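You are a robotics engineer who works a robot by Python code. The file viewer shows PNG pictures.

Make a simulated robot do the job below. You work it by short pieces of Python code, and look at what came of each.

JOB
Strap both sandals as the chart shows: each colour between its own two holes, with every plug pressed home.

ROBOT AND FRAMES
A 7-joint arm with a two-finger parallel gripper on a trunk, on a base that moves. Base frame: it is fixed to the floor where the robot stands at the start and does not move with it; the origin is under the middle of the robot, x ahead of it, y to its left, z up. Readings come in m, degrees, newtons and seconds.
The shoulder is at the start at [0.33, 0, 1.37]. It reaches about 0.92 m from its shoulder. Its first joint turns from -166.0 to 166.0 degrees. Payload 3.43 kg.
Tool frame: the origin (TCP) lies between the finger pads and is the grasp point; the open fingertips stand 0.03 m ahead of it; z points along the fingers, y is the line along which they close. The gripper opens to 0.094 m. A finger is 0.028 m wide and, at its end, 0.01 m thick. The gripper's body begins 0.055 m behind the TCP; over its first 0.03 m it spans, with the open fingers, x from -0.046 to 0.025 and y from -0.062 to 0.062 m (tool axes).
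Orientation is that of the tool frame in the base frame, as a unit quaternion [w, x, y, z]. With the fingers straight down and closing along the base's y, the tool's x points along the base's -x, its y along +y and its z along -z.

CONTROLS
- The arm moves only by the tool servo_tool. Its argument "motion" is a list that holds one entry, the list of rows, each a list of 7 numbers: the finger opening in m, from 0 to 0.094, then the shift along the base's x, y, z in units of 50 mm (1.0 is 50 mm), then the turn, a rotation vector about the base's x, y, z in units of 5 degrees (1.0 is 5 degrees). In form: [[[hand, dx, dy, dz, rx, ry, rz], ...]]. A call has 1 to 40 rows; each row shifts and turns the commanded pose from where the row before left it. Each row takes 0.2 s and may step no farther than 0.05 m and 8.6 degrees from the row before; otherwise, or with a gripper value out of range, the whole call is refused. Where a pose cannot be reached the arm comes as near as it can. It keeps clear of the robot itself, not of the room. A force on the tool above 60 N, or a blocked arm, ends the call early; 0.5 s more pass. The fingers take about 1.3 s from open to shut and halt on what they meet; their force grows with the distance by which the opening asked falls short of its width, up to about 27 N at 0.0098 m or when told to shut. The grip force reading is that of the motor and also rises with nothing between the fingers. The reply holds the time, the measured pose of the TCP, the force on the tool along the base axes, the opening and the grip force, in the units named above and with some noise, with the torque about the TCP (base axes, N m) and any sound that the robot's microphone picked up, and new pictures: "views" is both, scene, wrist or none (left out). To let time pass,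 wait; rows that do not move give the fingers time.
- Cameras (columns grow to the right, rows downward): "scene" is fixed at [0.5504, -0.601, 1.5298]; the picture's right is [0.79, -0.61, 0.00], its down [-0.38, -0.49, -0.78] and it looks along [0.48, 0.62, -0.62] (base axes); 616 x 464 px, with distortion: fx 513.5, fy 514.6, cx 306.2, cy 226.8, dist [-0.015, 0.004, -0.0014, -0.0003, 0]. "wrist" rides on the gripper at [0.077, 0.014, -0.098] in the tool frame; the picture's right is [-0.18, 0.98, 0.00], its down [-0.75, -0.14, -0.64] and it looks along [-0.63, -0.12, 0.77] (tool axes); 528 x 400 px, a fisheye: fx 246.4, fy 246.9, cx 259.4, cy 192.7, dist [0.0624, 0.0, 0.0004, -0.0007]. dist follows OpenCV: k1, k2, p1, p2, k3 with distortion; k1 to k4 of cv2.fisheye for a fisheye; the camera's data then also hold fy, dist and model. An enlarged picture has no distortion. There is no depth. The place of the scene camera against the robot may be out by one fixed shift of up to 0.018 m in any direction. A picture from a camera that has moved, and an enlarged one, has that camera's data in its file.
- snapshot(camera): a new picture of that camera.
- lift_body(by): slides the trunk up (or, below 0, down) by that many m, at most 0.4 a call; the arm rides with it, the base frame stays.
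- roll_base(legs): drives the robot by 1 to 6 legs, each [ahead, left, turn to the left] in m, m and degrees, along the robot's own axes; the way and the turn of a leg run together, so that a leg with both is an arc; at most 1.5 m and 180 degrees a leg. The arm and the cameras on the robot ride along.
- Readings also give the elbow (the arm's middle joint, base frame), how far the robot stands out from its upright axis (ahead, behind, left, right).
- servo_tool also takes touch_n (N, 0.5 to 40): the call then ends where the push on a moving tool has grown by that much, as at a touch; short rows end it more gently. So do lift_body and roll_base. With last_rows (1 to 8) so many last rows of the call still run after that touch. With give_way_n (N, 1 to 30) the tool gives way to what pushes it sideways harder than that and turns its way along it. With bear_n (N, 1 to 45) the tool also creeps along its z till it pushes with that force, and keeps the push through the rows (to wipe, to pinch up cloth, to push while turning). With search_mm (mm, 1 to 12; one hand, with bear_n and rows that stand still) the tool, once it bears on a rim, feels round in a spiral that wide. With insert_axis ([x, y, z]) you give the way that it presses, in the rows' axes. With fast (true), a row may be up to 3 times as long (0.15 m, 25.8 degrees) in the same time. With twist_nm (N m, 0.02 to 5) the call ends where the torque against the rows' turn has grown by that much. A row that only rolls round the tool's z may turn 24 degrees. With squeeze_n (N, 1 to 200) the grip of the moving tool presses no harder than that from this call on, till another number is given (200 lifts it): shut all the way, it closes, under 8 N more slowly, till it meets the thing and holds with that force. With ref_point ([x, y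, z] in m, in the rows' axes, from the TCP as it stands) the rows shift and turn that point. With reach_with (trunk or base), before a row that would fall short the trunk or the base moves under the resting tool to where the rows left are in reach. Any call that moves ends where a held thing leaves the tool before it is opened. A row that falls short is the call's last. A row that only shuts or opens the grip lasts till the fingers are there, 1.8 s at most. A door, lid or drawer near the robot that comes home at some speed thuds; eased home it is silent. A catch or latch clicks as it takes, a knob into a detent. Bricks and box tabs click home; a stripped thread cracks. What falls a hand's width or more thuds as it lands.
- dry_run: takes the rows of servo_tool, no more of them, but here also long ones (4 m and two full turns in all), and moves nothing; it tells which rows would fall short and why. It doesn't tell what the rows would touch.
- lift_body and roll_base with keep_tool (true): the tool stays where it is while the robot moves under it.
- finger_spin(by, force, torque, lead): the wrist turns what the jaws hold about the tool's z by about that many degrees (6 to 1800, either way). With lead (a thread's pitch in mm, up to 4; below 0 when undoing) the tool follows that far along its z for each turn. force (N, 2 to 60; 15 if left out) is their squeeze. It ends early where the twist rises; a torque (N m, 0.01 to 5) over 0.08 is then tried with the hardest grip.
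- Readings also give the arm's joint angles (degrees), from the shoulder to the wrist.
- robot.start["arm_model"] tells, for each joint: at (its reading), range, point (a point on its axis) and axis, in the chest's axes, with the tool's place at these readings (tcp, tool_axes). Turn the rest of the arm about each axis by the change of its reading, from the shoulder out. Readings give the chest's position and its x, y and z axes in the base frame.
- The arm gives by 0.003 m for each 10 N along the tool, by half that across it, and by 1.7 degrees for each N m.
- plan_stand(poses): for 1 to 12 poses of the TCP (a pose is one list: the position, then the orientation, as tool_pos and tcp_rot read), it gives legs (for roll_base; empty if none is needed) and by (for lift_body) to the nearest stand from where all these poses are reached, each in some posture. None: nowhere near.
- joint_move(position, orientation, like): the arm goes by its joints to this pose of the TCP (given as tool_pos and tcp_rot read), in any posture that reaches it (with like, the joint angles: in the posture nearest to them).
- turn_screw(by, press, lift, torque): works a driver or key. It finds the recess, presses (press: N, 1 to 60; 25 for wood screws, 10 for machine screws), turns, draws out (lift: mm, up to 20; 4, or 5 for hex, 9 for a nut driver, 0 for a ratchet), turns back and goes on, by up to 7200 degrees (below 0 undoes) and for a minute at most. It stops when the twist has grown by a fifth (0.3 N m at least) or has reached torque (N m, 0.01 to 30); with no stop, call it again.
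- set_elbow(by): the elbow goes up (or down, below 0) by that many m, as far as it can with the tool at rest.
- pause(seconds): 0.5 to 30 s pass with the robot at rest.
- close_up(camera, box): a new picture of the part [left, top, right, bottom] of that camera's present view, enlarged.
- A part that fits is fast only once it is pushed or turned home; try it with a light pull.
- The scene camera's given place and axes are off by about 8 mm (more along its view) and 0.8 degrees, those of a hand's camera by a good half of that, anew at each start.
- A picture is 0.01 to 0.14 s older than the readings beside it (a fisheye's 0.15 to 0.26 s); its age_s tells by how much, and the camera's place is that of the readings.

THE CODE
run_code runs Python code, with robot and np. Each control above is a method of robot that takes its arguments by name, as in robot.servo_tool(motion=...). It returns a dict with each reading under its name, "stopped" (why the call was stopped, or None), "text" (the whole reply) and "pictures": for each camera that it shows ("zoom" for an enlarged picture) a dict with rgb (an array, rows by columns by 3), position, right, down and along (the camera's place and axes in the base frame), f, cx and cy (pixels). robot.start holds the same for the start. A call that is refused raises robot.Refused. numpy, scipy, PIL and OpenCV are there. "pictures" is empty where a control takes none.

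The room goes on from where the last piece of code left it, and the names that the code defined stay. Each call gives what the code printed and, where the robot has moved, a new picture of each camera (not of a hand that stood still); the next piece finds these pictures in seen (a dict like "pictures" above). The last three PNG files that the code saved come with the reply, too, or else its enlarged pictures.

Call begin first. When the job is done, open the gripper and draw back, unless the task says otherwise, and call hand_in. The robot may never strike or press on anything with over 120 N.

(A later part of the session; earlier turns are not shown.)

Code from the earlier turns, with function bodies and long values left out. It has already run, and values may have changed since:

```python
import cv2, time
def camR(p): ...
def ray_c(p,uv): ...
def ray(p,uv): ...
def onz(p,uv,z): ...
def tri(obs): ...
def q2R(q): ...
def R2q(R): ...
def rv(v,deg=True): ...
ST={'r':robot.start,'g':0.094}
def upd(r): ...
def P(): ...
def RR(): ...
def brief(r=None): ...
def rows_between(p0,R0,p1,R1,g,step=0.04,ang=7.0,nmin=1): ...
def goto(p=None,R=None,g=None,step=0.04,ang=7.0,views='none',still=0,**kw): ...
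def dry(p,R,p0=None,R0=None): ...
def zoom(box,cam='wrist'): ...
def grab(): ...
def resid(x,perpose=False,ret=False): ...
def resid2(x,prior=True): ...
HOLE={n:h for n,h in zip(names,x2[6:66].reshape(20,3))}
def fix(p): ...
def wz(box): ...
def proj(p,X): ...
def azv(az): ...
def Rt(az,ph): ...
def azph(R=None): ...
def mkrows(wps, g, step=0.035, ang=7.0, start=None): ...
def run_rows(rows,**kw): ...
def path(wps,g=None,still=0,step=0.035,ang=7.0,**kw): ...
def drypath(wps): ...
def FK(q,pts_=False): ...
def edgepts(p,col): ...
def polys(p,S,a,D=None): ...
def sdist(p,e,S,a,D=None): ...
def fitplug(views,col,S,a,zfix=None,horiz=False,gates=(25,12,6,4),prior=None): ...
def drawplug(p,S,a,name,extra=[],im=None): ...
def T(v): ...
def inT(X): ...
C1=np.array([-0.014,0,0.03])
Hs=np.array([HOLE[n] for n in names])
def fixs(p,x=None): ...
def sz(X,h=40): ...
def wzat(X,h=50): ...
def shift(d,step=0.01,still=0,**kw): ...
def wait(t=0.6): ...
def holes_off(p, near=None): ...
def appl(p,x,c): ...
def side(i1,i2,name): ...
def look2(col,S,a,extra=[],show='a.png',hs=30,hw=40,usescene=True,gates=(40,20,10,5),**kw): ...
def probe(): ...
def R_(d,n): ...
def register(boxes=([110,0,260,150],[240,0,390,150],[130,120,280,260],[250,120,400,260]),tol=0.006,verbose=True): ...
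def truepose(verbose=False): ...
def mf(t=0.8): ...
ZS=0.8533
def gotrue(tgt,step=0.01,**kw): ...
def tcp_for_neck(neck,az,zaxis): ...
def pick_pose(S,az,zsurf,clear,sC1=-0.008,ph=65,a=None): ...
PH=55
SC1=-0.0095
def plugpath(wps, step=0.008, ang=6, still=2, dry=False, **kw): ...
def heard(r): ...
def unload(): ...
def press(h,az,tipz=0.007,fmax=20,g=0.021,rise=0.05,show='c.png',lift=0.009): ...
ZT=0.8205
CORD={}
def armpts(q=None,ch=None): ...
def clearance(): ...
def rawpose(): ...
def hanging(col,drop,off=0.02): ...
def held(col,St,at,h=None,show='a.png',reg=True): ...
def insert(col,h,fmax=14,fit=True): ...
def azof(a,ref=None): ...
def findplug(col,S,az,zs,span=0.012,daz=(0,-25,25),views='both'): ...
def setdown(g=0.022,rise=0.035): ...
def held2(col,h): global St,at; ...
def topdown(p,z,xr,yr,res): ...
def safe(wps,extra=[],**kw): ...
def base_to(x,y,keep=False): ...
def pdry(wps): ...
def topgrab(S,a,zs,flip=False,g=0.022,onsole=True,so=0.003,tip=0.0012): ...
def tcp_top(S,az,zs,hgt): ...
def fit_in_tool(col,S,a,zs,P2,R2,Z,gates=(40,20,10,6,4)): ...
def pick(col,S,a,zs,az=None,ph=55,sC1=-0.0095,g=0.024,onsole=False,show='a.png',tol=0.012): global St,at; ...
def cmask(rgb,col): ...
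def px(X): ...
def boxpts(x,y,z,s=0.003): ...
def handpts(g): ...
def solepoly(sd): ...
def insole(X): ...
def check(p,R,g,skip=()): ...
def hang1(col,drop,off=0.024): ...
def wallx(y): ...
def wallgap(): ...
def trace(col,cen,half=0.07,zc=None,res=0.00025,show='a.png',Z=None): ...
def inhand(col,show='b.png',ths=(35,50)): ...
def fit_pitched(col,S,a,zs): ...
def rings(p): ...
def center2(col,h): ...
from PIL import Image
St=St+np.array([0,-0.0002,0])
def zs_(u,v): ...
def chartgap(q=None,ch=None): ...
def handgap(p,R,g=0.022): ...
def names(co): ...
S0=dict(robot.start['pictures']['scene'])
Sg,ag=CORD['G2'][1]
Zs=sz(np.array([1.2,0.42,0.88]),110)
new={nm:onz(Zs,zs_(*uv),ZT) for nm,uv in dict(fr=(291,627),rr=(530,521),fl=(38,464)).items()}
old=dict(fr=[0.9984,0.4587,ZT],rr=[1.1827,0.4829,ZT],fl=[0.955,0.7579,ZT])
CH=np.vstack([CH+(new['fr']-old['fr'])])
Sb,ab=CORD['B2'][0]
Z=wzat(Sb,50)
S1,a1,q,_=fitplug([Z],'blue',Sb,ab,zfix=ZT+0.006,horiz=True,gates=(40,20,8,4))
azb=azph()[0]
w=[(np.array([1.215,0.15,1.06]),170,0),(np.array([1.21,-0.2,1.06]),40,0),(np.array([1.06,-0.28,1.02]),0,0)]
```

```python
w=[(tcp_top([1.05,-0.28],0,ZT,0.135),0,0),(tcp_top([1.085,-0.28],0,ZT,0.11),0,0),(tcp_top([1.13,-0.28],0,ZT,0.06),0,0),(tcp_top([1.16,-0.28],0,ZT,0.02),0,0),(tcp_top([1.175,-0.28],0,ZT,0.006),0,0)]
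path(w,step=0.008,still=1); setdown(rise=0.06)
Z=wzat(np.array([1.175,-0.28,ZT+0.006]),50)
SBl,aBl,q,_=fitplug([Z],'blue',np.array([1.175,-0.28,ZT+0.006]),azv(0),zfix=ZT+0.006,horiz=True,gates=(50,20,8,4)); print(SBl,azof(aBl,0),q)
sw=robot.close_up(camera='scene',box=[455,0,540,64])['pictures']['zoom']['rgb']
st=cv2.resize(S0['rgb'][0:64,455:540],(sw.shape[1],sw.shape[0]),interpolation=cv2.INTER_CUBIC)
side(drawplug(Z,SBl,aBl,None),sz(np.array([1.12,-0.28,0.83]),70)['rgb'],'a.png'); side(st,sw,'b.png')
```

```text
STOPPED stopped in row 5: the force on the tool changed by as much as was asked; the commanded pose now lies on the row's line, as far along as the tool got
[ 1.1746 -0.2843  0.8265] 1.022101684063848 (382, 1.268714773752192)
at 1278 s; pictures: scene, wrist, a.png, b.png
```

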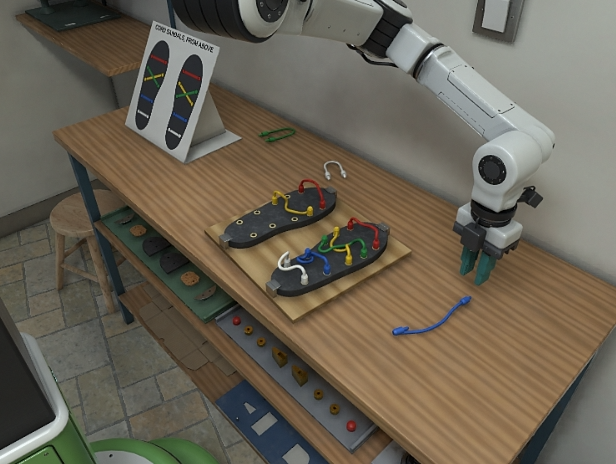

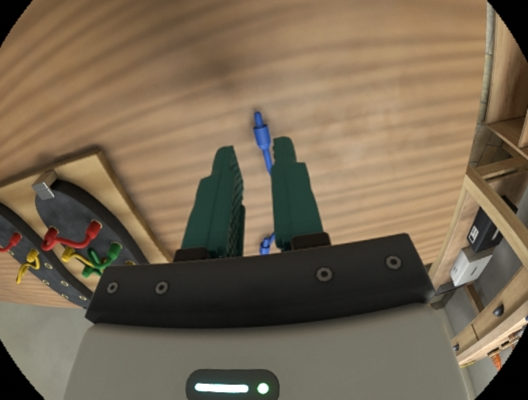

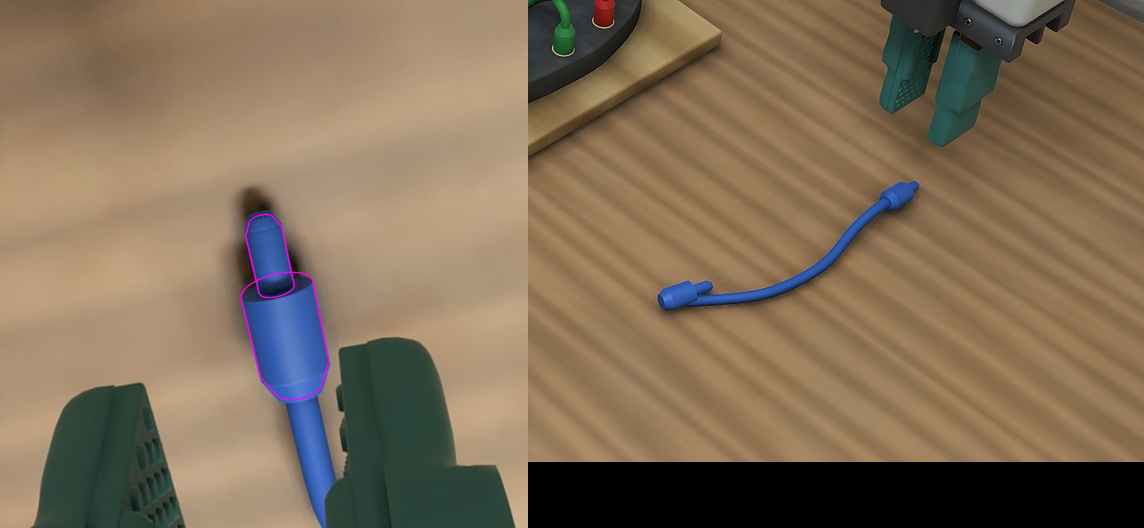

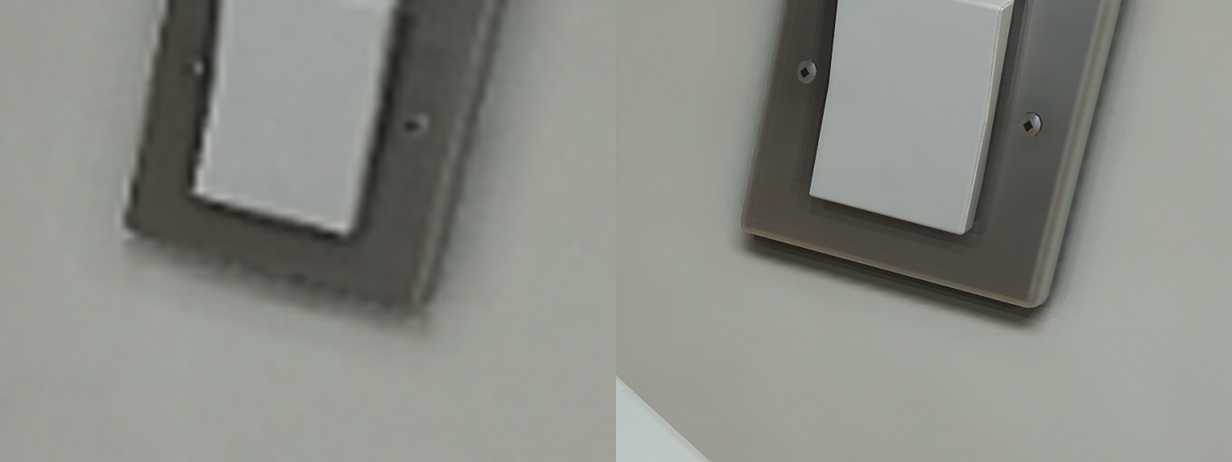

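```python
w=[(np.array([1.13,-0.27,0.99]),5,0),(np.array([1.12,0.1,1.01]),35,0),(np.array([1.17,0.27,0.98]),45,10),(np.array([1.25,0.36,0.93]),45,40)]
safe(w,[(np.array([1.29,0.405,0.85]),45,45)],step=0.03,still=2,g=0.024); wait(0.5); brief(); print(chartgap()); wallgap()
pts_g=trace('green',[1.27,0.44],half=0.08)
```

```text
15 every row is in reach
t 1284.6 pos [1.2497, 0.3599, 0.931] q [-0.131, 0.867, 0.361, 0.317] F [-0.8, 0.7, 0.0] w 0.0237 gf 0.1 J [-94.3, 72.7, 110.5, 88.0, -33.3, -46.1, 113.4] stop None
[0.597 0.38  0.274 0.216 0.204 0.2  ]
foremost x 1.285, beyond TCP 0.035, gap to wall 0.068
at 1285 s; pictures: scene, wrist, a.png
```

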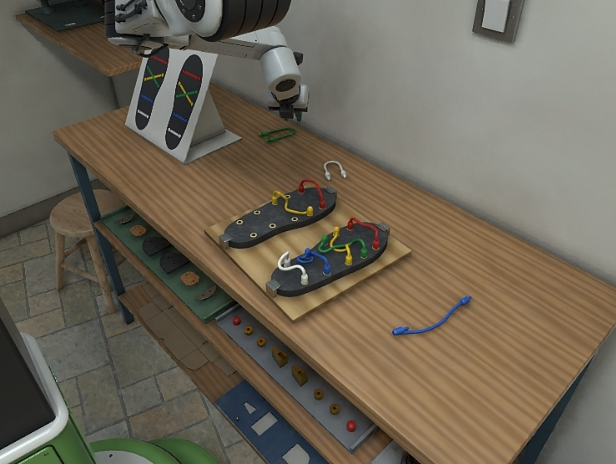

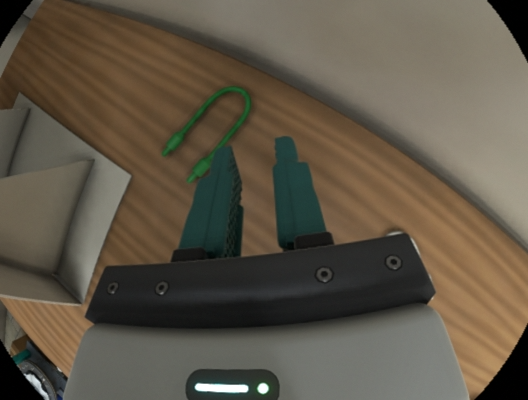

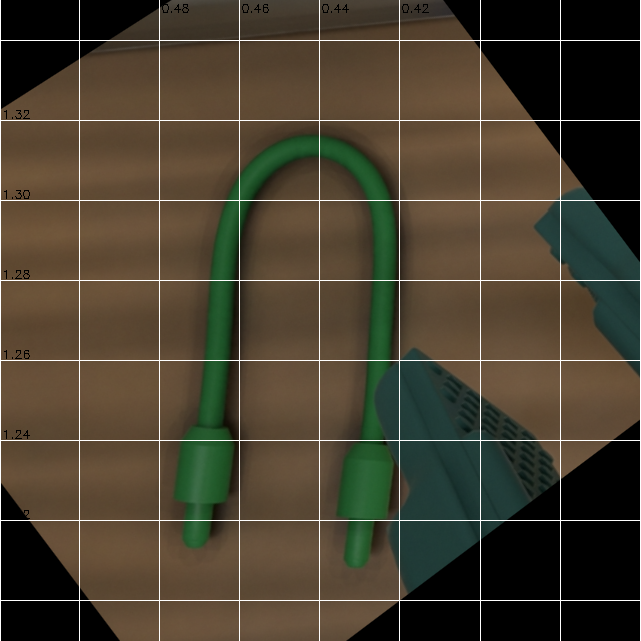

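```python
Cg=np.array([1.290,0.4238,ZT]); azg,phg=42,42
pg=pick_pose(Cg,azg,ZT,0.0,0.0,phg); print(pg,C1,handgap(pg,Rt(azg,phg),0.02))
safe([(pg+[-0.015,-0.02,0.04],azg,phg)],[(pg,azg,phg),(pg+[-0.03,-0.11,0.01],azg,phg)],g=0.02,step=0.012,still=2); print(chartgap()); wallgap()
if chartgap().min()>0.15:
    path([(pg+[0,0,0.014],azg,phg)],step=0.006,still=2); wait(0.5); print(chartgap()); wallgap()
P2,R2,Z=rawpose(); Z=wzat(Cg,60); im=Z['rgb'].copy()
for X in (Cg+[0,0,0.0025],):
    u=proj(Z,X); cv2.drawMarker(im,(int(u[0]),int(u[1])),(255,0,255),0,14,1)
print('C1',P2+R2@C1)
side(im,sz(np.array([1.22,0.42,0.95]),90)['rgb'],'b.png'); _=trace('green',[1.28,0.43],half=0.05,Z=Z,res=0.0002)
```

```text
[1.2825 0.4177 0.8522] [-0.014  0.     0.03 ] {'fingers': (0.161, 0.026), 'body': (0.136, 0.04), 'box': (0.168, 0.097), 'wrist': (0.106, 0.074), 'cam': (0.178, 0.035)}
4 every row is in reach
[0.591 0.357 0.248 0.18  0.182 0.183]
foremost x 1.303, beyond TCP 0.035, gap to wall 0.046
[0.587 0.339 0.229 0.163 0.176 0.182]
foremost x 1.317, beyond TCP 0.035, gap to wall 0.031
C1 [1.2897 0.4235 0.8313]
at 1289 s; pictures: scene, wrist, b.png, a.png
```

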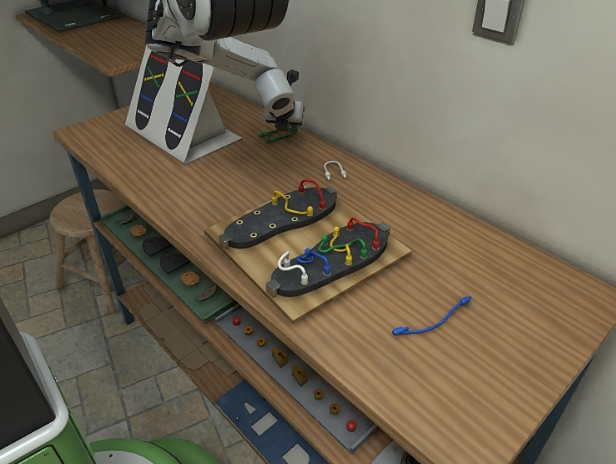

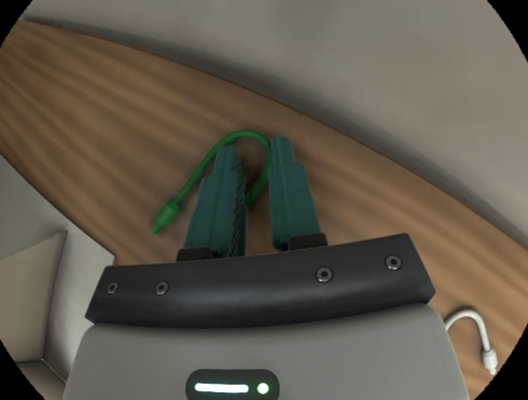

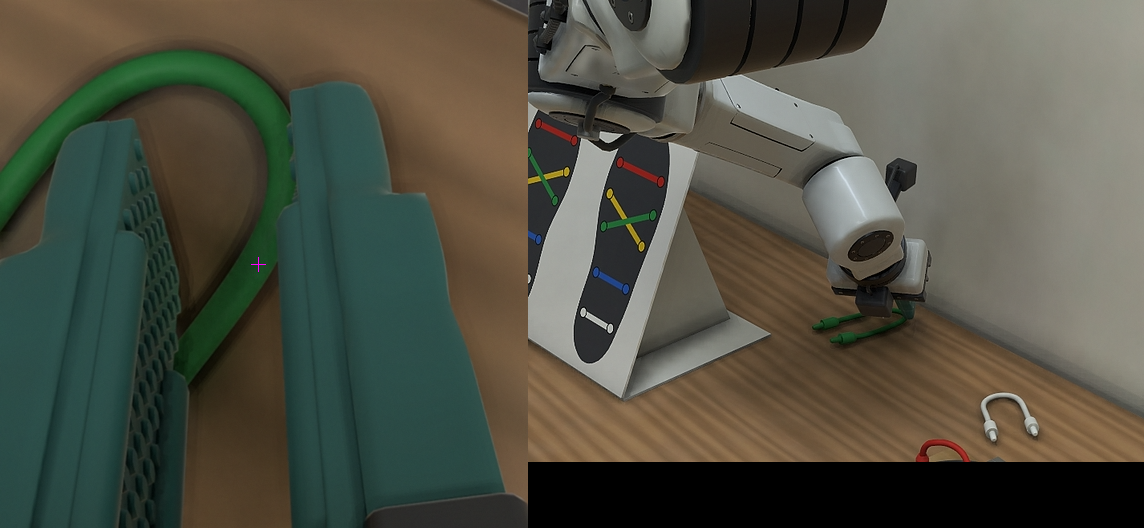

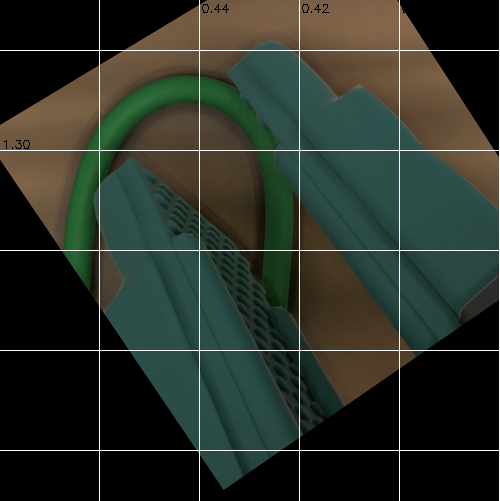

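```python
ST['g']=0.026; run_rows(R_([0,0,0],2))
shift([0,0,-0.005],0.002,touch_n=3); r=shift([0,0,-0.012],0.001,touch_n=2.5); wait(0.5); P2,R2,Z=rawpose(); print('C1',P2+R2@C1,chartgap())
shift([0,0,0.0005]); ST['g']=0; run_rows(R_([0,0,0],4)); wait(0.5); brief()
i1=wzat(Cg,60)['rgb']
shift([-0.002,-0.008,0.004],0.002); shift([-0.008,-0.04,0.002],0.005); wait(0.5); brief()
side(i1,wzat(T(C1),70)['rgb'],'a.png')
```

```text
STOPPED stopped in row 10: the force on the tool changed by as much as was asked; the commanded pose now lies on the row's line, as far along as the tool got
C1 [1.2911 0.4227 0.8196] [0.586 0.336 0.227 0.164 0.178 0.185]
t 1296.1 pos [1.2824, 0.4183, 0.8514] q [-0.127, 0.872, 0.332, 0.337] F [0.1, 1.1, -0.6] w 0.004 gf 26.7 J [-82.8, 67.7, 114.5, 57.8, -40.9, -23.7, 123.5] stop None
t 1300.2 pos [1.2728, 0.3695, 0.8564] q [-0.127, 0.872, 0.332, 0.337] F [0.2, -0.2, 0.4] w 0.004 gf 27.3 J [-88.6, 65.3, 111.6, 72.5, -28.2, -34.2, 115.9] stop None
at 1300 s; pictures: scene, wrist, a.png
```

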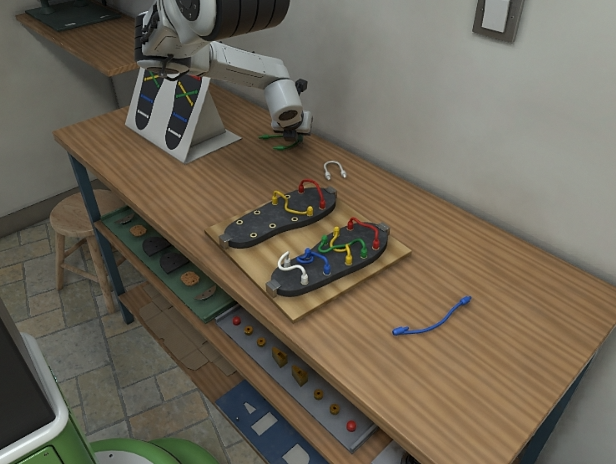

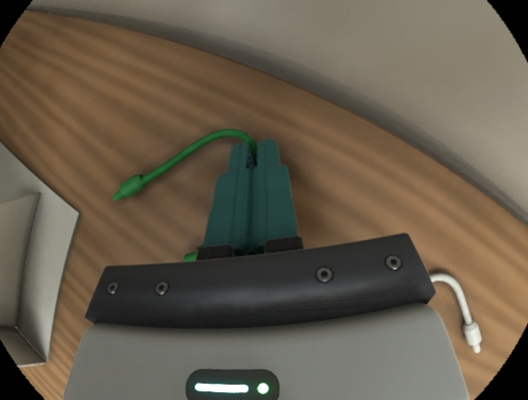

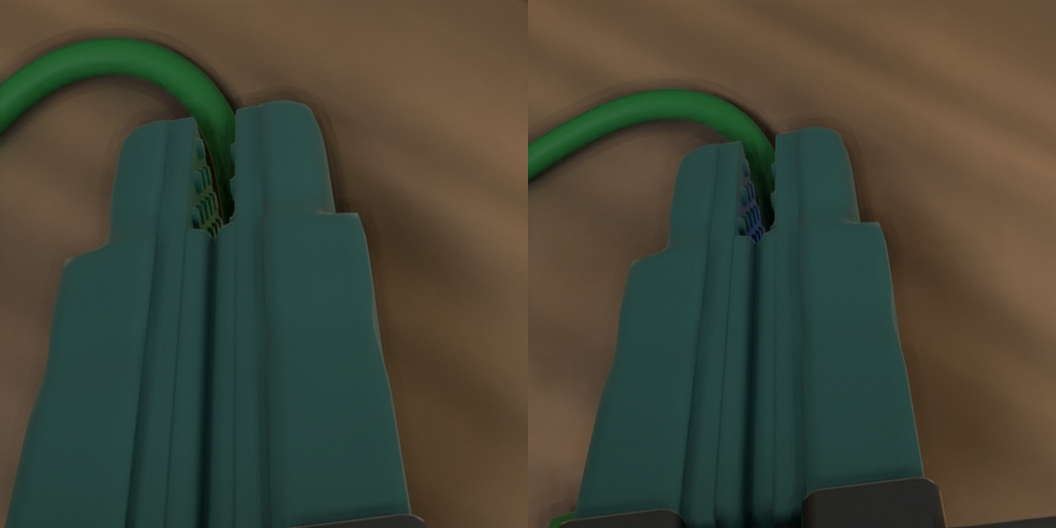

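```python
def cp(x,y,az,ph,hz=0.006): return (pick_pose([x,y,0],az,ZT,hz,0.0,ph),az,ph)
safe([cp(1.265,0.32,42,42),cp(1.225,0.285,40,40),cp(1.19,0.275,30,35)],step=0.008,still=1); print(chartgap())
base_to(0.38,0.0,keep=True); print(chartgap())
safe([cp(1.12,0.272,18,30),cp(1.00,0.265,12,25)],step=0.008,still=2); wait(0.5); print(chartgap()); brief()
Image.fromarray(sz(np.array([1.07,0.28,0.83]),60)['rgb']).save('b.png')
_=trace('green',[1.06,0.28],half=0.09,res=0.0003)
```

```text
3 every row is in reach
[0.603 0.406 0.305 0.262 0.252 0.247]
base [0.3853, -0.0018, 0.3] None
t 1311.1 pos [1.1863, 0.271, 0.8605] q [-0.079, 0.92, 0.248, 0.292] F [-0.5, -0.8, -0.6] w 0.004 gf 27.1 J [-78.4, 63.4, 111.2, 85.5, -29.2, -48.7, 114.8] stop None
[0.606 0.373 0.276 0.249 0.253 0.249]
3 every row is in reach
[0.633 0.472 0.369 0.288 0.25  0.205]
t 1317.2 pos [0.9996, 0.2663, 0.8596] q [-0.023, 0.971, 0.101, 0.214] F [0.6, 0.4, 0.2] w 0.004 gf 26.8 J [-97.1, 77.9, 132.1, 105.2, -39.2, -35.8, 130.0] stop None
at 1318 s; pictures: scene, wrist, b.png, a.png
```

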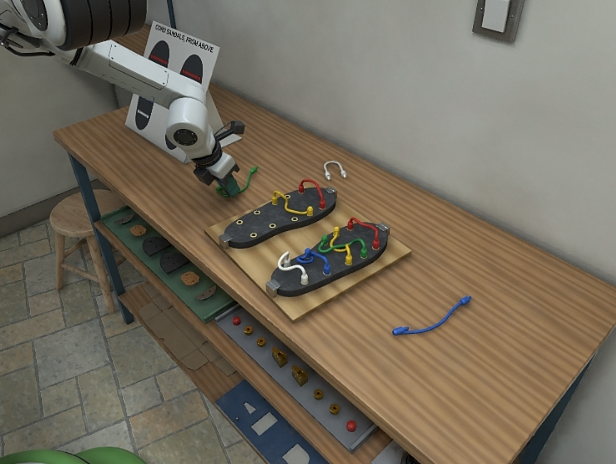

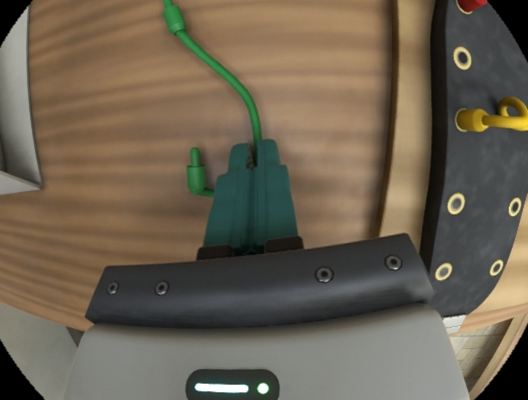

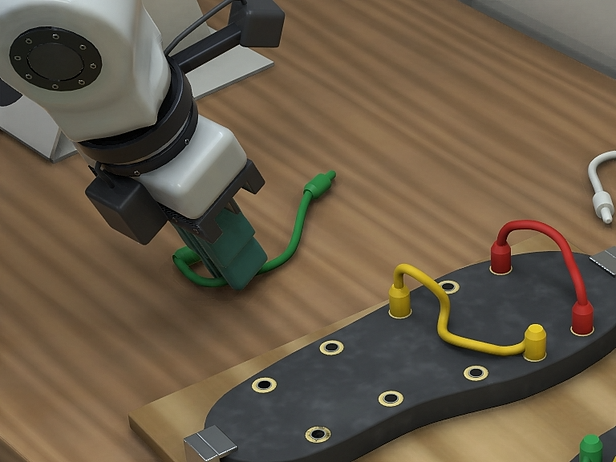

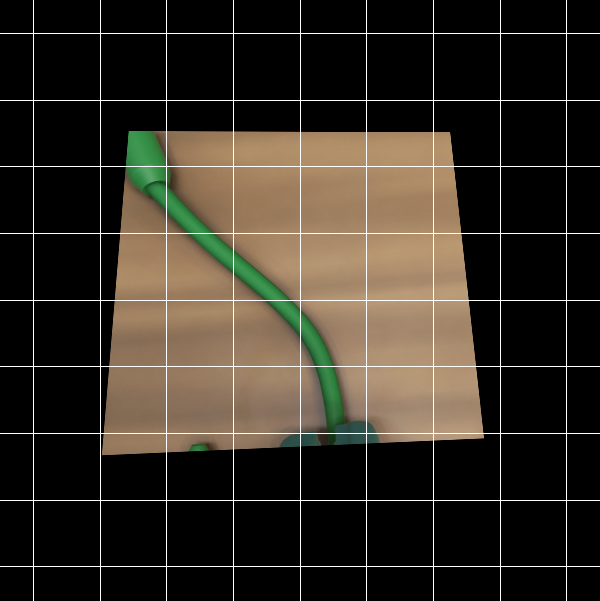

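```python
safe([cp(0.977,0.243,14,25,0.003)],step=0.005,still=1); wait(0.5)
ST['g']=0.02; run_rows(R_([0,0,0],3)); shift([0,0,0.04],0.008); wait(0.5)
Sg=np.array([1.09,0.31,ZT+0.006])
safe([(pick_pose(Sg,35,ZT,0.06,SC1,PH),35,PH)],step=0.015,still=2,g=0.024); wait(0.5); print(chartgap())
Z=wzat(Sg,60); best=None
for dx in (0,0.012,-0.012):
    for dy in (0,0.012,-0.012):
        try: S1,a1,q,_=fitplug([Z],'green',Sg+[dx,dy,0],azv(35),zfix=ZT+0.006,horiz=True,gates=(30,12,5,3))
        except Exception: continue
        if best is None or q[0]/(1+q[1])>best[3]: best=(S1,a1,q,q[0]/(1+q[1]))
Sg,ag,q,_=best; print(Sg,azof(ag,0),q)
side(drawplug(Z,Sg,ag,None),sz(np.array([1.05,0.28,0.83]),50)['rgb'],'a.png')
```

```text
1 every row is in reach
3 every row is in reach
[0.647 0.513 0.411 0.316 0.261 0.184]
Traceback (most recent call last):
  File "code143", line 10, in <module>
    if best is None or q[0]/(1+q[1])>best[3]: best=(S1,a1,q,q[0]/(1+q[1]))
                       ~~~~^^~~~~~~~
ZeroDivisionError: division by zero
at 1328 s; pictures: scene, wrist, 3680_zoom.png
```

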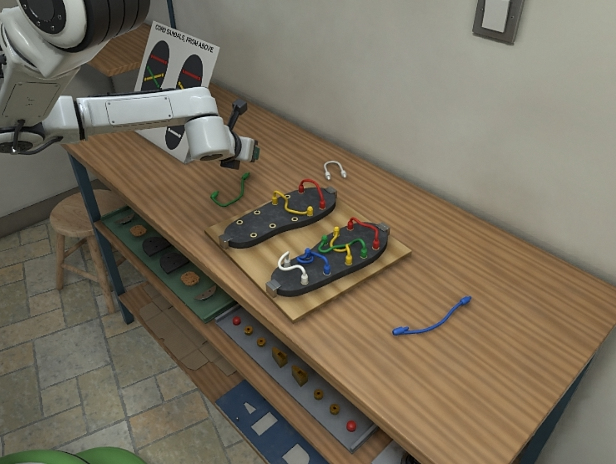

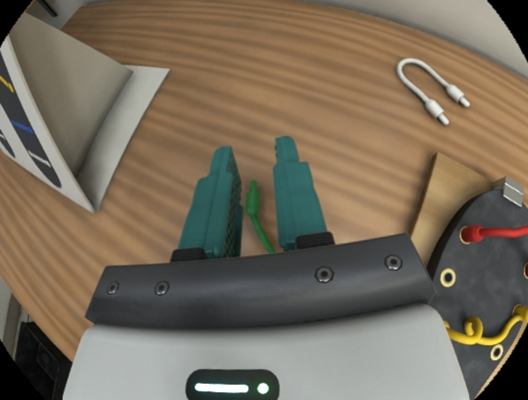

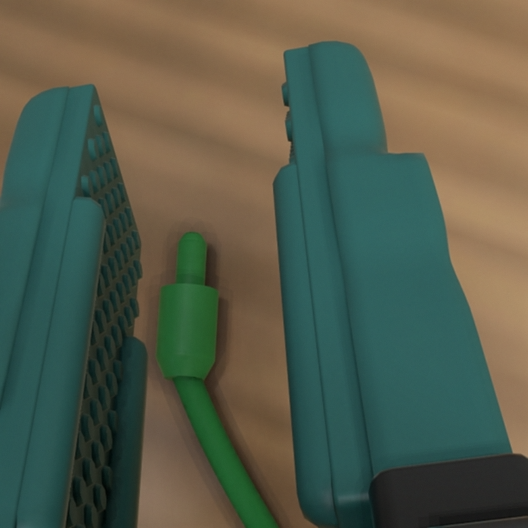

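```python
Sg=onz(Z,np.array([190.,290.]),ZT+0.006); tipg=onz(Z,np.array([193.,235.]),ZT+0.006); ag=(tipg-Sg)/np.linalg.norm(tipg-Sg)
Sg,ag,q,_=fitplug([Z],'green',Sg,ag,zfix=ZT+0.006,horiz=True,gates=(20,10,5,3)); print(Sg,azof(ag,0),q)
azp=azof(ag,0)+8
pB=pick_pose(Sg,azp,ZT,0.0,SC1,PH,ag); print(handgap(pB,Rt(azp,PH)))
safe([(pB+[0,0,.04],azp,PH)],[(pB,azp,PH)],still=1,step=0.012); print(chartgap())
if chartgap().min()>0.15: pick('green',Sg,ag,ZT,az=azp)
print(chartgap())
```

```text
[1.0797 0.3189 0.8265] 25.392173438331966 (329, 0.5609072004928056)
{'fingers': (0.144, 0.26), 'body': (0.139, 0.296), 'box': (0.183, 0.348), 'wrist': (0.186, 0.339), 'cam': (0.186, 0.299)}
2 every row is in reach
[0.65  0.52  0.417 0.305 0.249 0.172]
hover fit [1.0797 0.3191 0.8253] moved [ 0.   0.2 -1.2] 25.3 (577, 0.659227892452891)
STOPPED stopped in row 9: the force on the tool changed by as much as was asked; the commanded pose now lies on the row's line, as far along as the tool got
touch True C1 height -0.7 s(C1) -9.0 lateral 0.3 yaw -8.3 (626, 0.912574510987283)
grip 0.0103 [-0.0041 -0.0008  0.0339] [0.575  0.     0.8182]
[0.648 0.513 0.407 0.29  0.237 0.171]
at 1338 s; pictures: scene, wrist, a.png
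```

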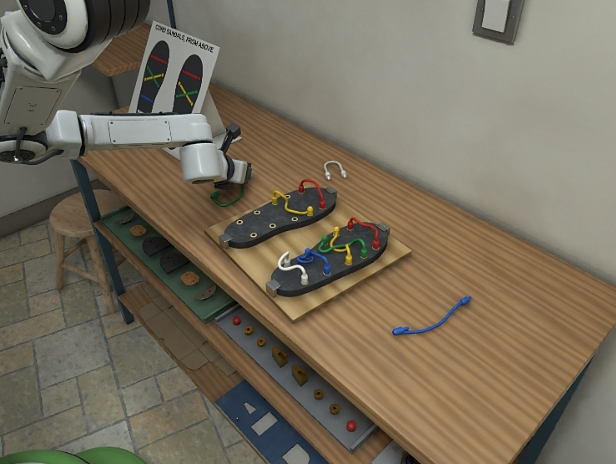

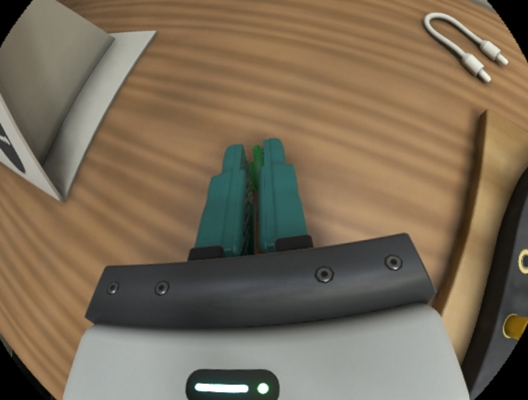

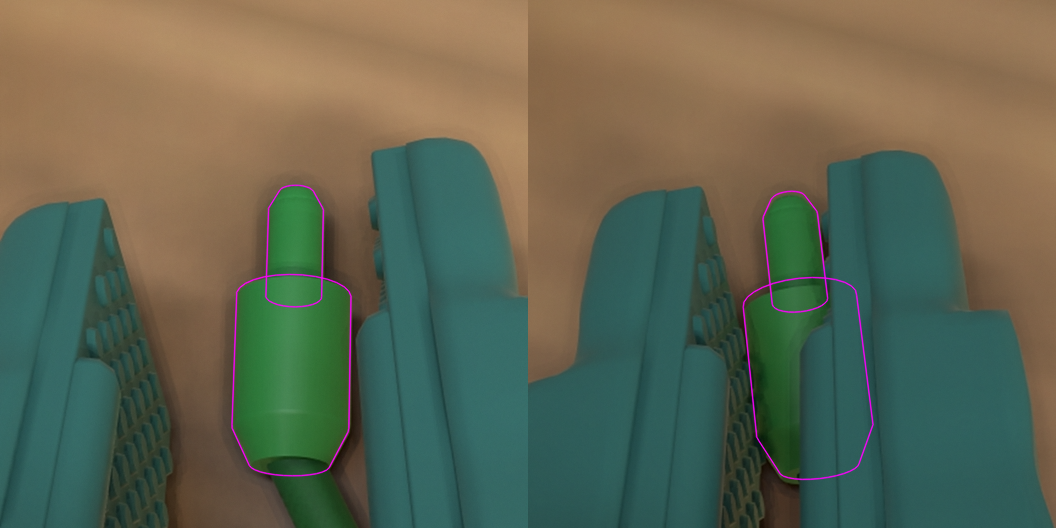

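```python
plugpath([(T(St)+[-0.005,-0.01,0.035],azp,PH)]); wait(0.5); inhand('green')
h=HOLE['Ll2']
w=[(np.array([1.04,0.27,ZT+0.13]),36,35),(np.array([1.01,0.24,ZT+0.22]),45,10)]
pdry(w); plugpath(w,step=0.015); print(chartgap())
base_to(0.36,-0.05,keep=True)
w=[(np.array([0.975,0.14,ZS+0.185]),90,-35)]
pdry(w+[(np.array([0.975,0.14,ZS+0.15]),90,-35),(h+[0,0,0.02],90,-35),(h,90,-35)]); plugpath(w,step=0.012); wait(2.0); print(chartgap()); brief()
Sh,ah=hanging('green',0.137,0.025)
```

```text
in hand [-0.0051 -0.0008  0.0344] 37.7 (383, 1.1000946580540618)
in hand [-0.0051 -0.0008  0.0344] 37.7 (383, 1.100096053678611)
4 every row is in reach
[0.634 0.476 0.403 0.366 0.329 0.269]
base [0.3644, -0.0417, 0.4] None
t 1344.8 pos [1.0087, 0.2384, 1.0754] q [-0.033, 0.922, 0.377, 0.079] F [0.2, -0.1, -0.8] w 0.0103 gf 27.1 J [-99.2, 74.0, 91.5, 112.9, -66.3, -89.4, 122.8] stop None
10 every row is in reach
[0.679 0.505 0.402 0.302 0.302 0.309]
t 1350.1 pos [0.9764, 0.1627, 1.0639] q [0.212, 0.674, 0.675, -0.212] F [-1.2, 0.6, -0.8] w 0.0103 gf 27.4 J [-103.8, 57.6, 88.7, 101.1, -93.6, -98.9, 90.4] stop None
hang offset [  -1.6   -8.1 -165.9] [-0.005  -0.0243 -0.9997] (390, 1.0371099978309573)
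at 1350 s; pictures: scene, wrist, b.png, a.png
```

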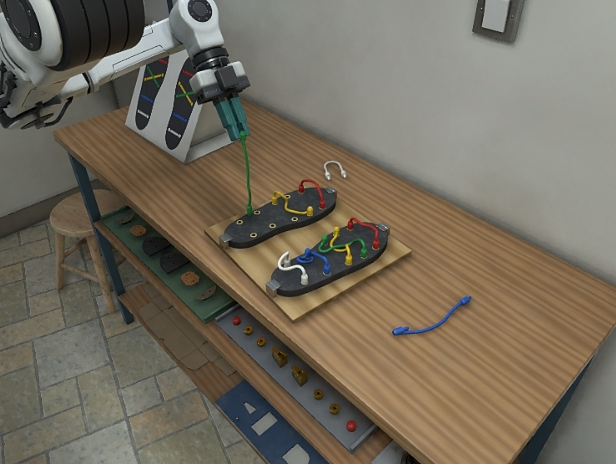

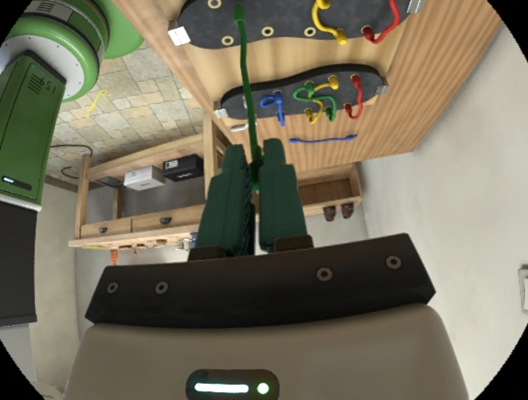

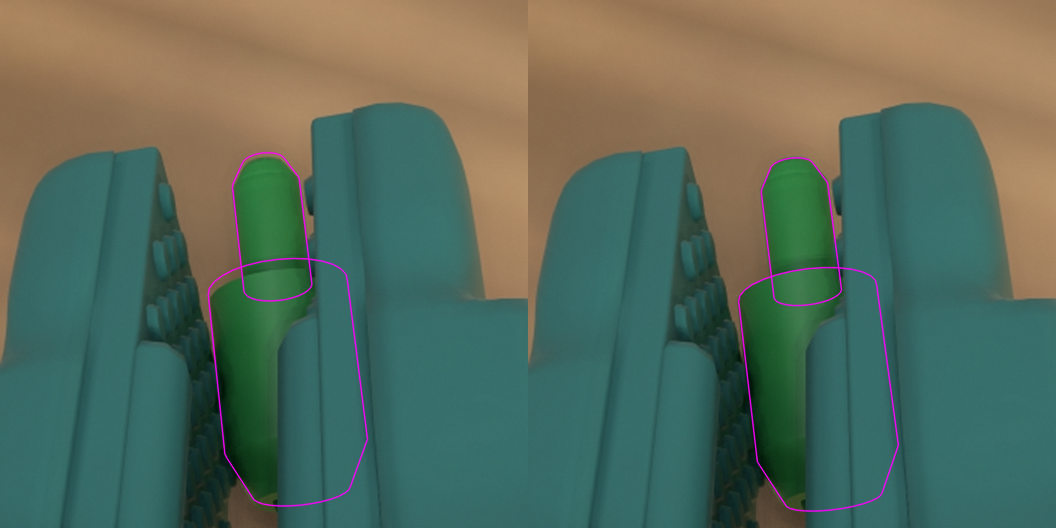

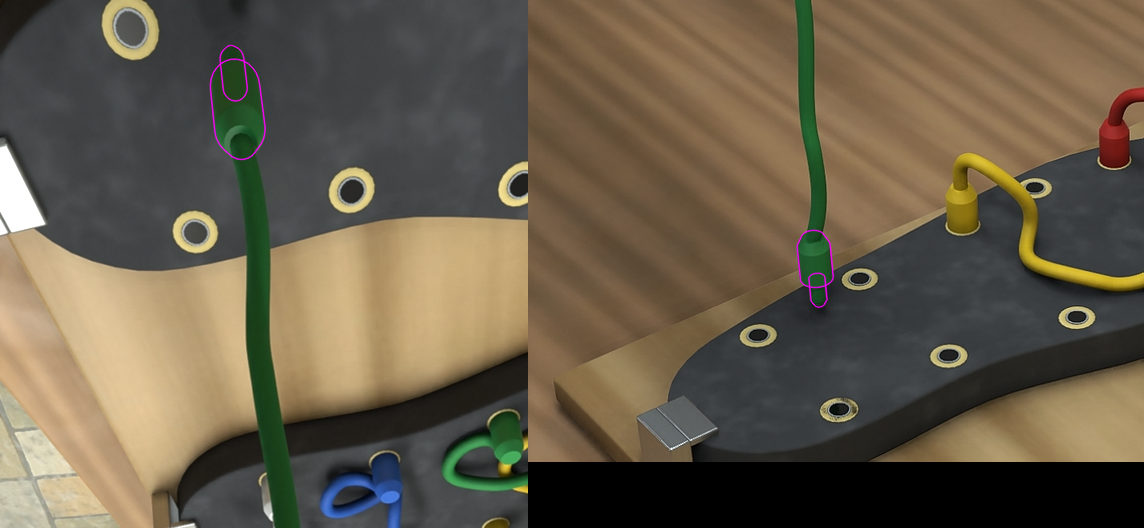

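```python
St=np.array([-0.0047,-0.0008,0.0342]); at=np.array([np.sin(np.radians(36.5)),0,np.cos(np.radians(36.5))])
phI=-36
def sp(x,y,z,az=90,ph=phI): return (np.array([x,y,ZS+z]),az,ph)
plugpath([sp(0.947,0.119,0.187)],step=0.004); wait(1.5)
plugpath([sp(0.952,0.119,0.178),sp(0.975,0.119,0.172),sp(1.0,0.119,0.163),sp(1.03,0.12,0.145),sp(1.06,0.122,0.117),sp(1.08,0.128,0.085)],step=0.004); wait(1.0); print(chartgap())
side(wzat(np.array([1.0,0.12,ZS]),110)['rgb'],sz(np.array([1.02,0.12,ZS+0.03]),55)['rgb'],'a.png')
```

```text
[0.659 0.432 0.325 0.23  0.23  0.26 ]
at 1365 s; pictures: scene, wrist, a.png
```

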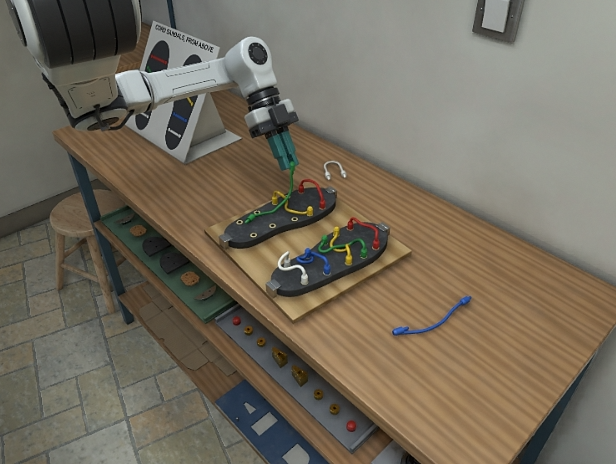

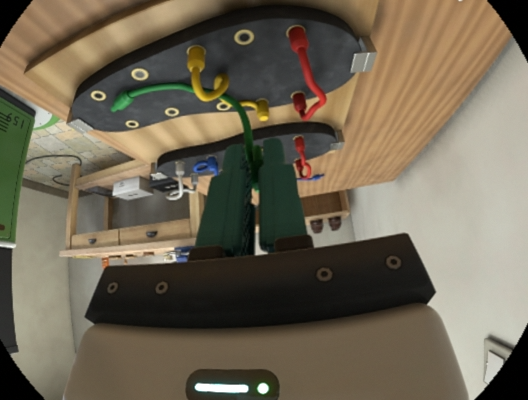

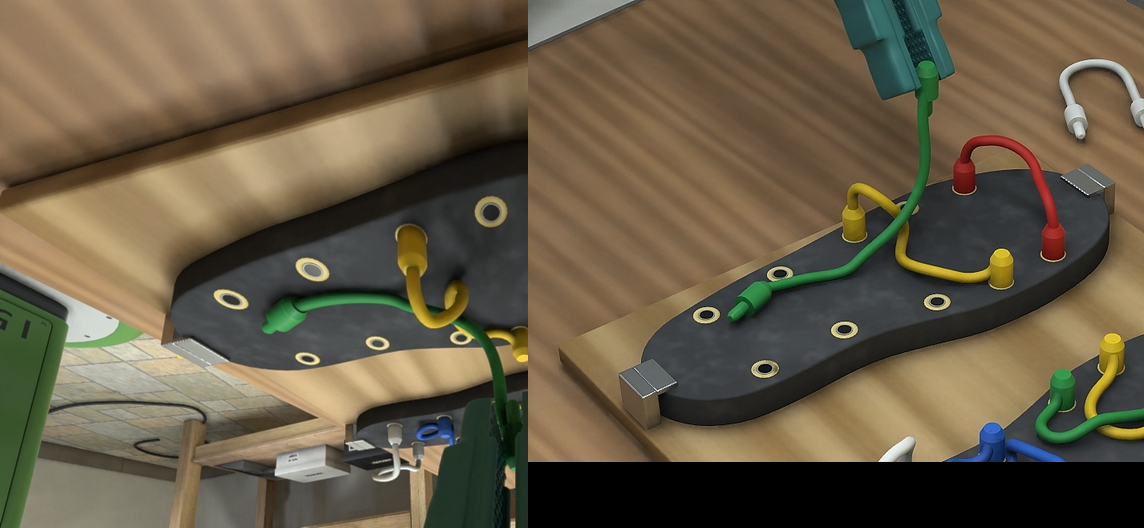

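```python
plugpath([sp(1.086,0.142,0.06),sp(1.086,0.154,0.04),(h+[0,0,0.026],90,phI)],step=0.004); wait(0.7); print(chartgap())
s2,a2,q=held2('green',h)
Image.fromarray(sz(np.array([1.04,0.13,ZS+0.01]),45)['rgb']).save('b.png')
```

```text
[0.657 0.424 0.314 0.195 0.195 0.229]
Traceback (most recent call last):
  File "code57", line 6, in held2
    P2,R2,Z=truepose(True)
            ~~~~~~~~^^^^^^
  File "code33", line 2, in truepose
    x,c=register(verbose=verbose); Z=appl(wz([222,125,292,195]),x,c); R2=camR(Z)@RW.T
        ~~~~~~~~^^^^^^^^^^^^^^^^^
  File "code32", line 19, in register
    if verbose: print('reg',sorted(set(names[o[2]] for o in ob)),s.x.round(2),'rms',round(float(np.sqrt(np.mean(s.fun[:-6]**2))*0.05),3))
                                   ~~~^^^^^^^^^^^^^^^^^^^^^^^^^
  File "code32", line 19, in <genexpr>
    if verbose: print('reg',sorted(set(names[o[2]] for o in ob)),s.x.round(2),'rms',round(float(np.sqrt(np.mean(s.fun[:-6]**2))*0.05),3))
                                       ~~~~~^^^^^^
TypeError: 'function' object is not subscriptable
at 1370 s; pictures: scene, wrist, 3725_zoom.png, 3726_zoom.png, 3727_zoom.png
```

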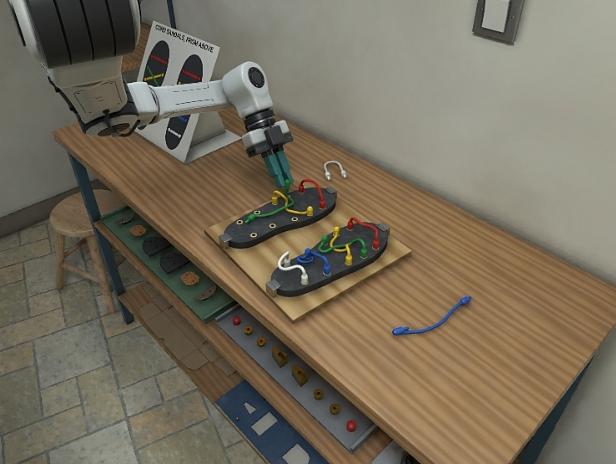

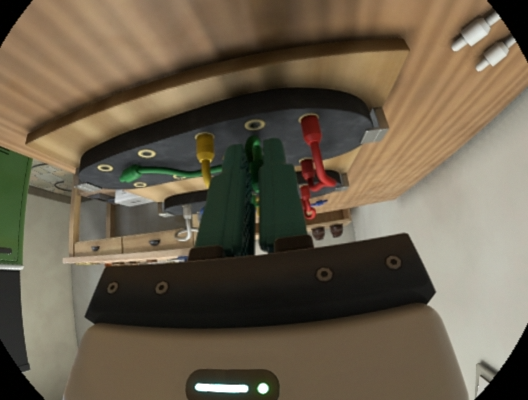

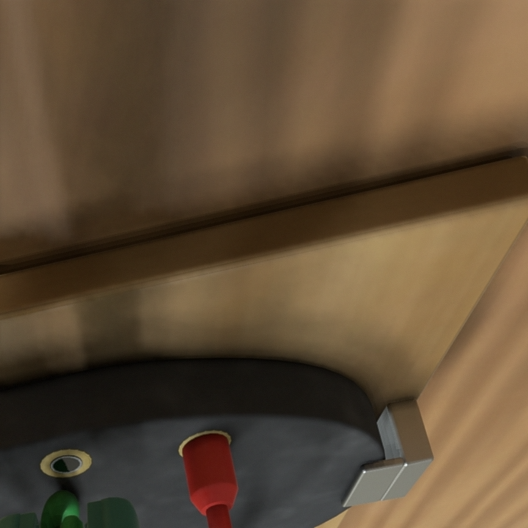

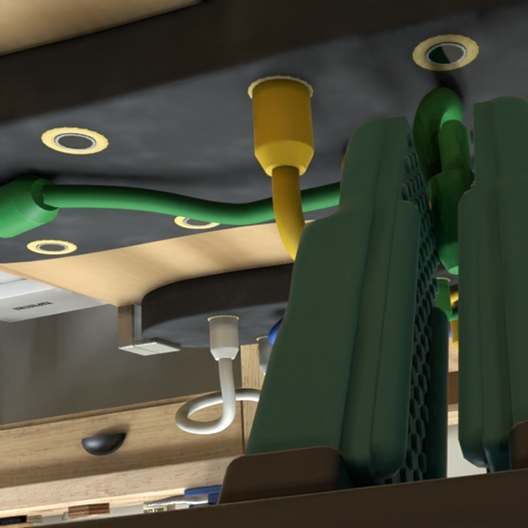

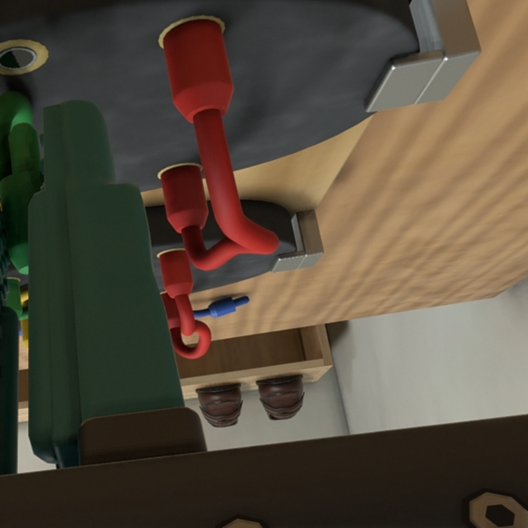

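```python
names=[min(HOLE,key=lambda k:np.linalg.norm(HOLE[k][:2]-x_[:2])) for x_ in Hs]; print(names)
s2,a2,q=held2('green',h)
Image.fromarray(sz(np.array([1.07,0.14,ZS+0.015]),26)['rgb']).save('b.png')
```

```text
['Ll1', 'Ll2', 'Ll3', 'Ll4', 'Ll5', 'Lr1', 'Lr2', 'Lr3', 'Lr4', 'Lr5', 'Rl1', 'Rl2', 'Rl3', 'Rl4', 'Rl5', 'Rr1', 'Rr2', 'Rr3', 'Rr4', 'Rr5']
reg ['Ll2', 'Ll4', 'Lr5'] [-0.01 -0.02  0.06 -0.42 -1.16  0.53] rms 0.019
reg ['Ll2', 'Ll4', 'Lr5'] [-0.02 -0.01  0.06 -0.42 -1.15  0.52] rms 0.016
St [-0.0047 -0.0008  0.0342] -> [-0.0044 -0.0009  0.034 ] at [0.5948 0.     0.8039] -> [ 0.6189 -0.0023  0.7856] (425, 1.7076027134730407) tip [-0.8 -1.3 14.7] [ 0.0047  0.0447 -0.999 ]
at 1370 s; pictures: a.png, b.png
```

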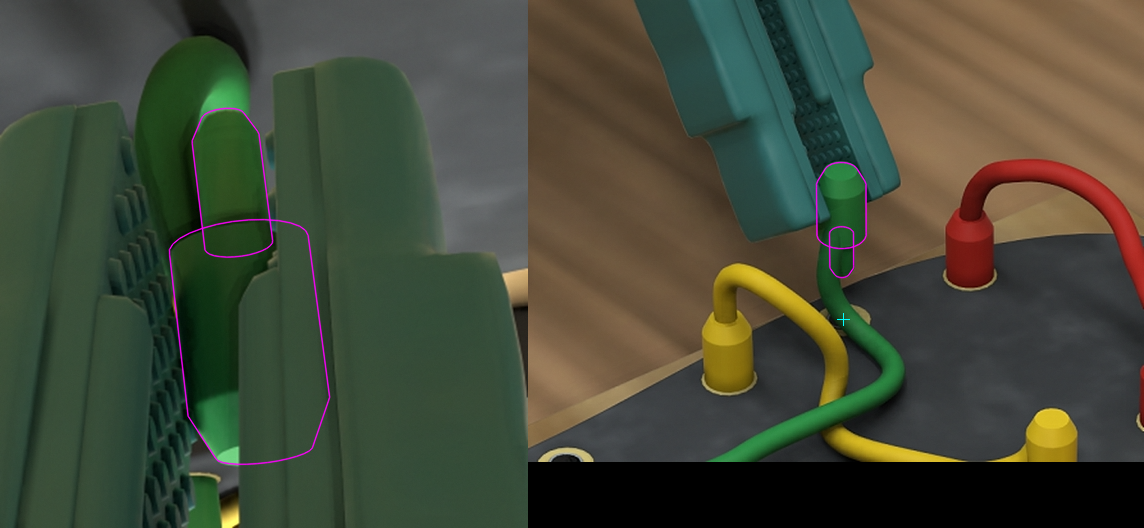

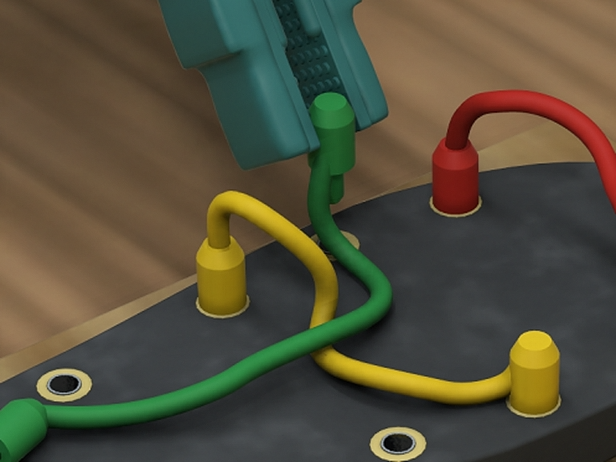

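```python
St=np.array([-0.0045,-0.0009,0.0341]); at=np.array([np.sin(np.radians(37.5)),0,np.cos(np.radians(37.5))]); phI=-37.5
plugpath([(h+[0.003,-0.012,0.027],90,phI)],step=0.003)
plugpath([(h+[0.003,-0.008,0.0155],90,phI)],step=0.002,touch_n=3); wait(0.5); i1=sz(np.array([1.075,0.14,ZS+0.012]),20)['rgb']; print(mf(0.5))
plugpath([(h+[0.002,0.005,0.015],90,phI),(h+[0,0.001,0.015],90,phI)],step=0.002,touch_n=3); wait(0.5); print(mf(0.5))
side(i1,sz(np.array([1.075,0.14,ZS+0.012]),20)['rgb'],'b.png')
s2,a2,q=held2('green',h)
```

```text
[-0.14  0.58  0.44]
[-0.02  0.37 -0.45]
reg ['Ll4'] [-0.01  0.01  0.   -0.22 -0.39  1.61] rms 0.002
reg ['Ll4'] [-0.01  0.01  0.   -0.22 -0.39  1.61] rms 0.002
St [-0.0045 -0.0009  0.0341] -> [-0.0045 -0.0012  0.0345] at [0.6088 0.     0.7934] -> [ 0.6259 -0.0029  0.78  ] (443, 2.0259515540857542) tip [0.4 0.7 4.4] [-0.0023  0.0222 -0.9998]
at 1378 s; pictures: scene, wrist, b.png, a.png
```

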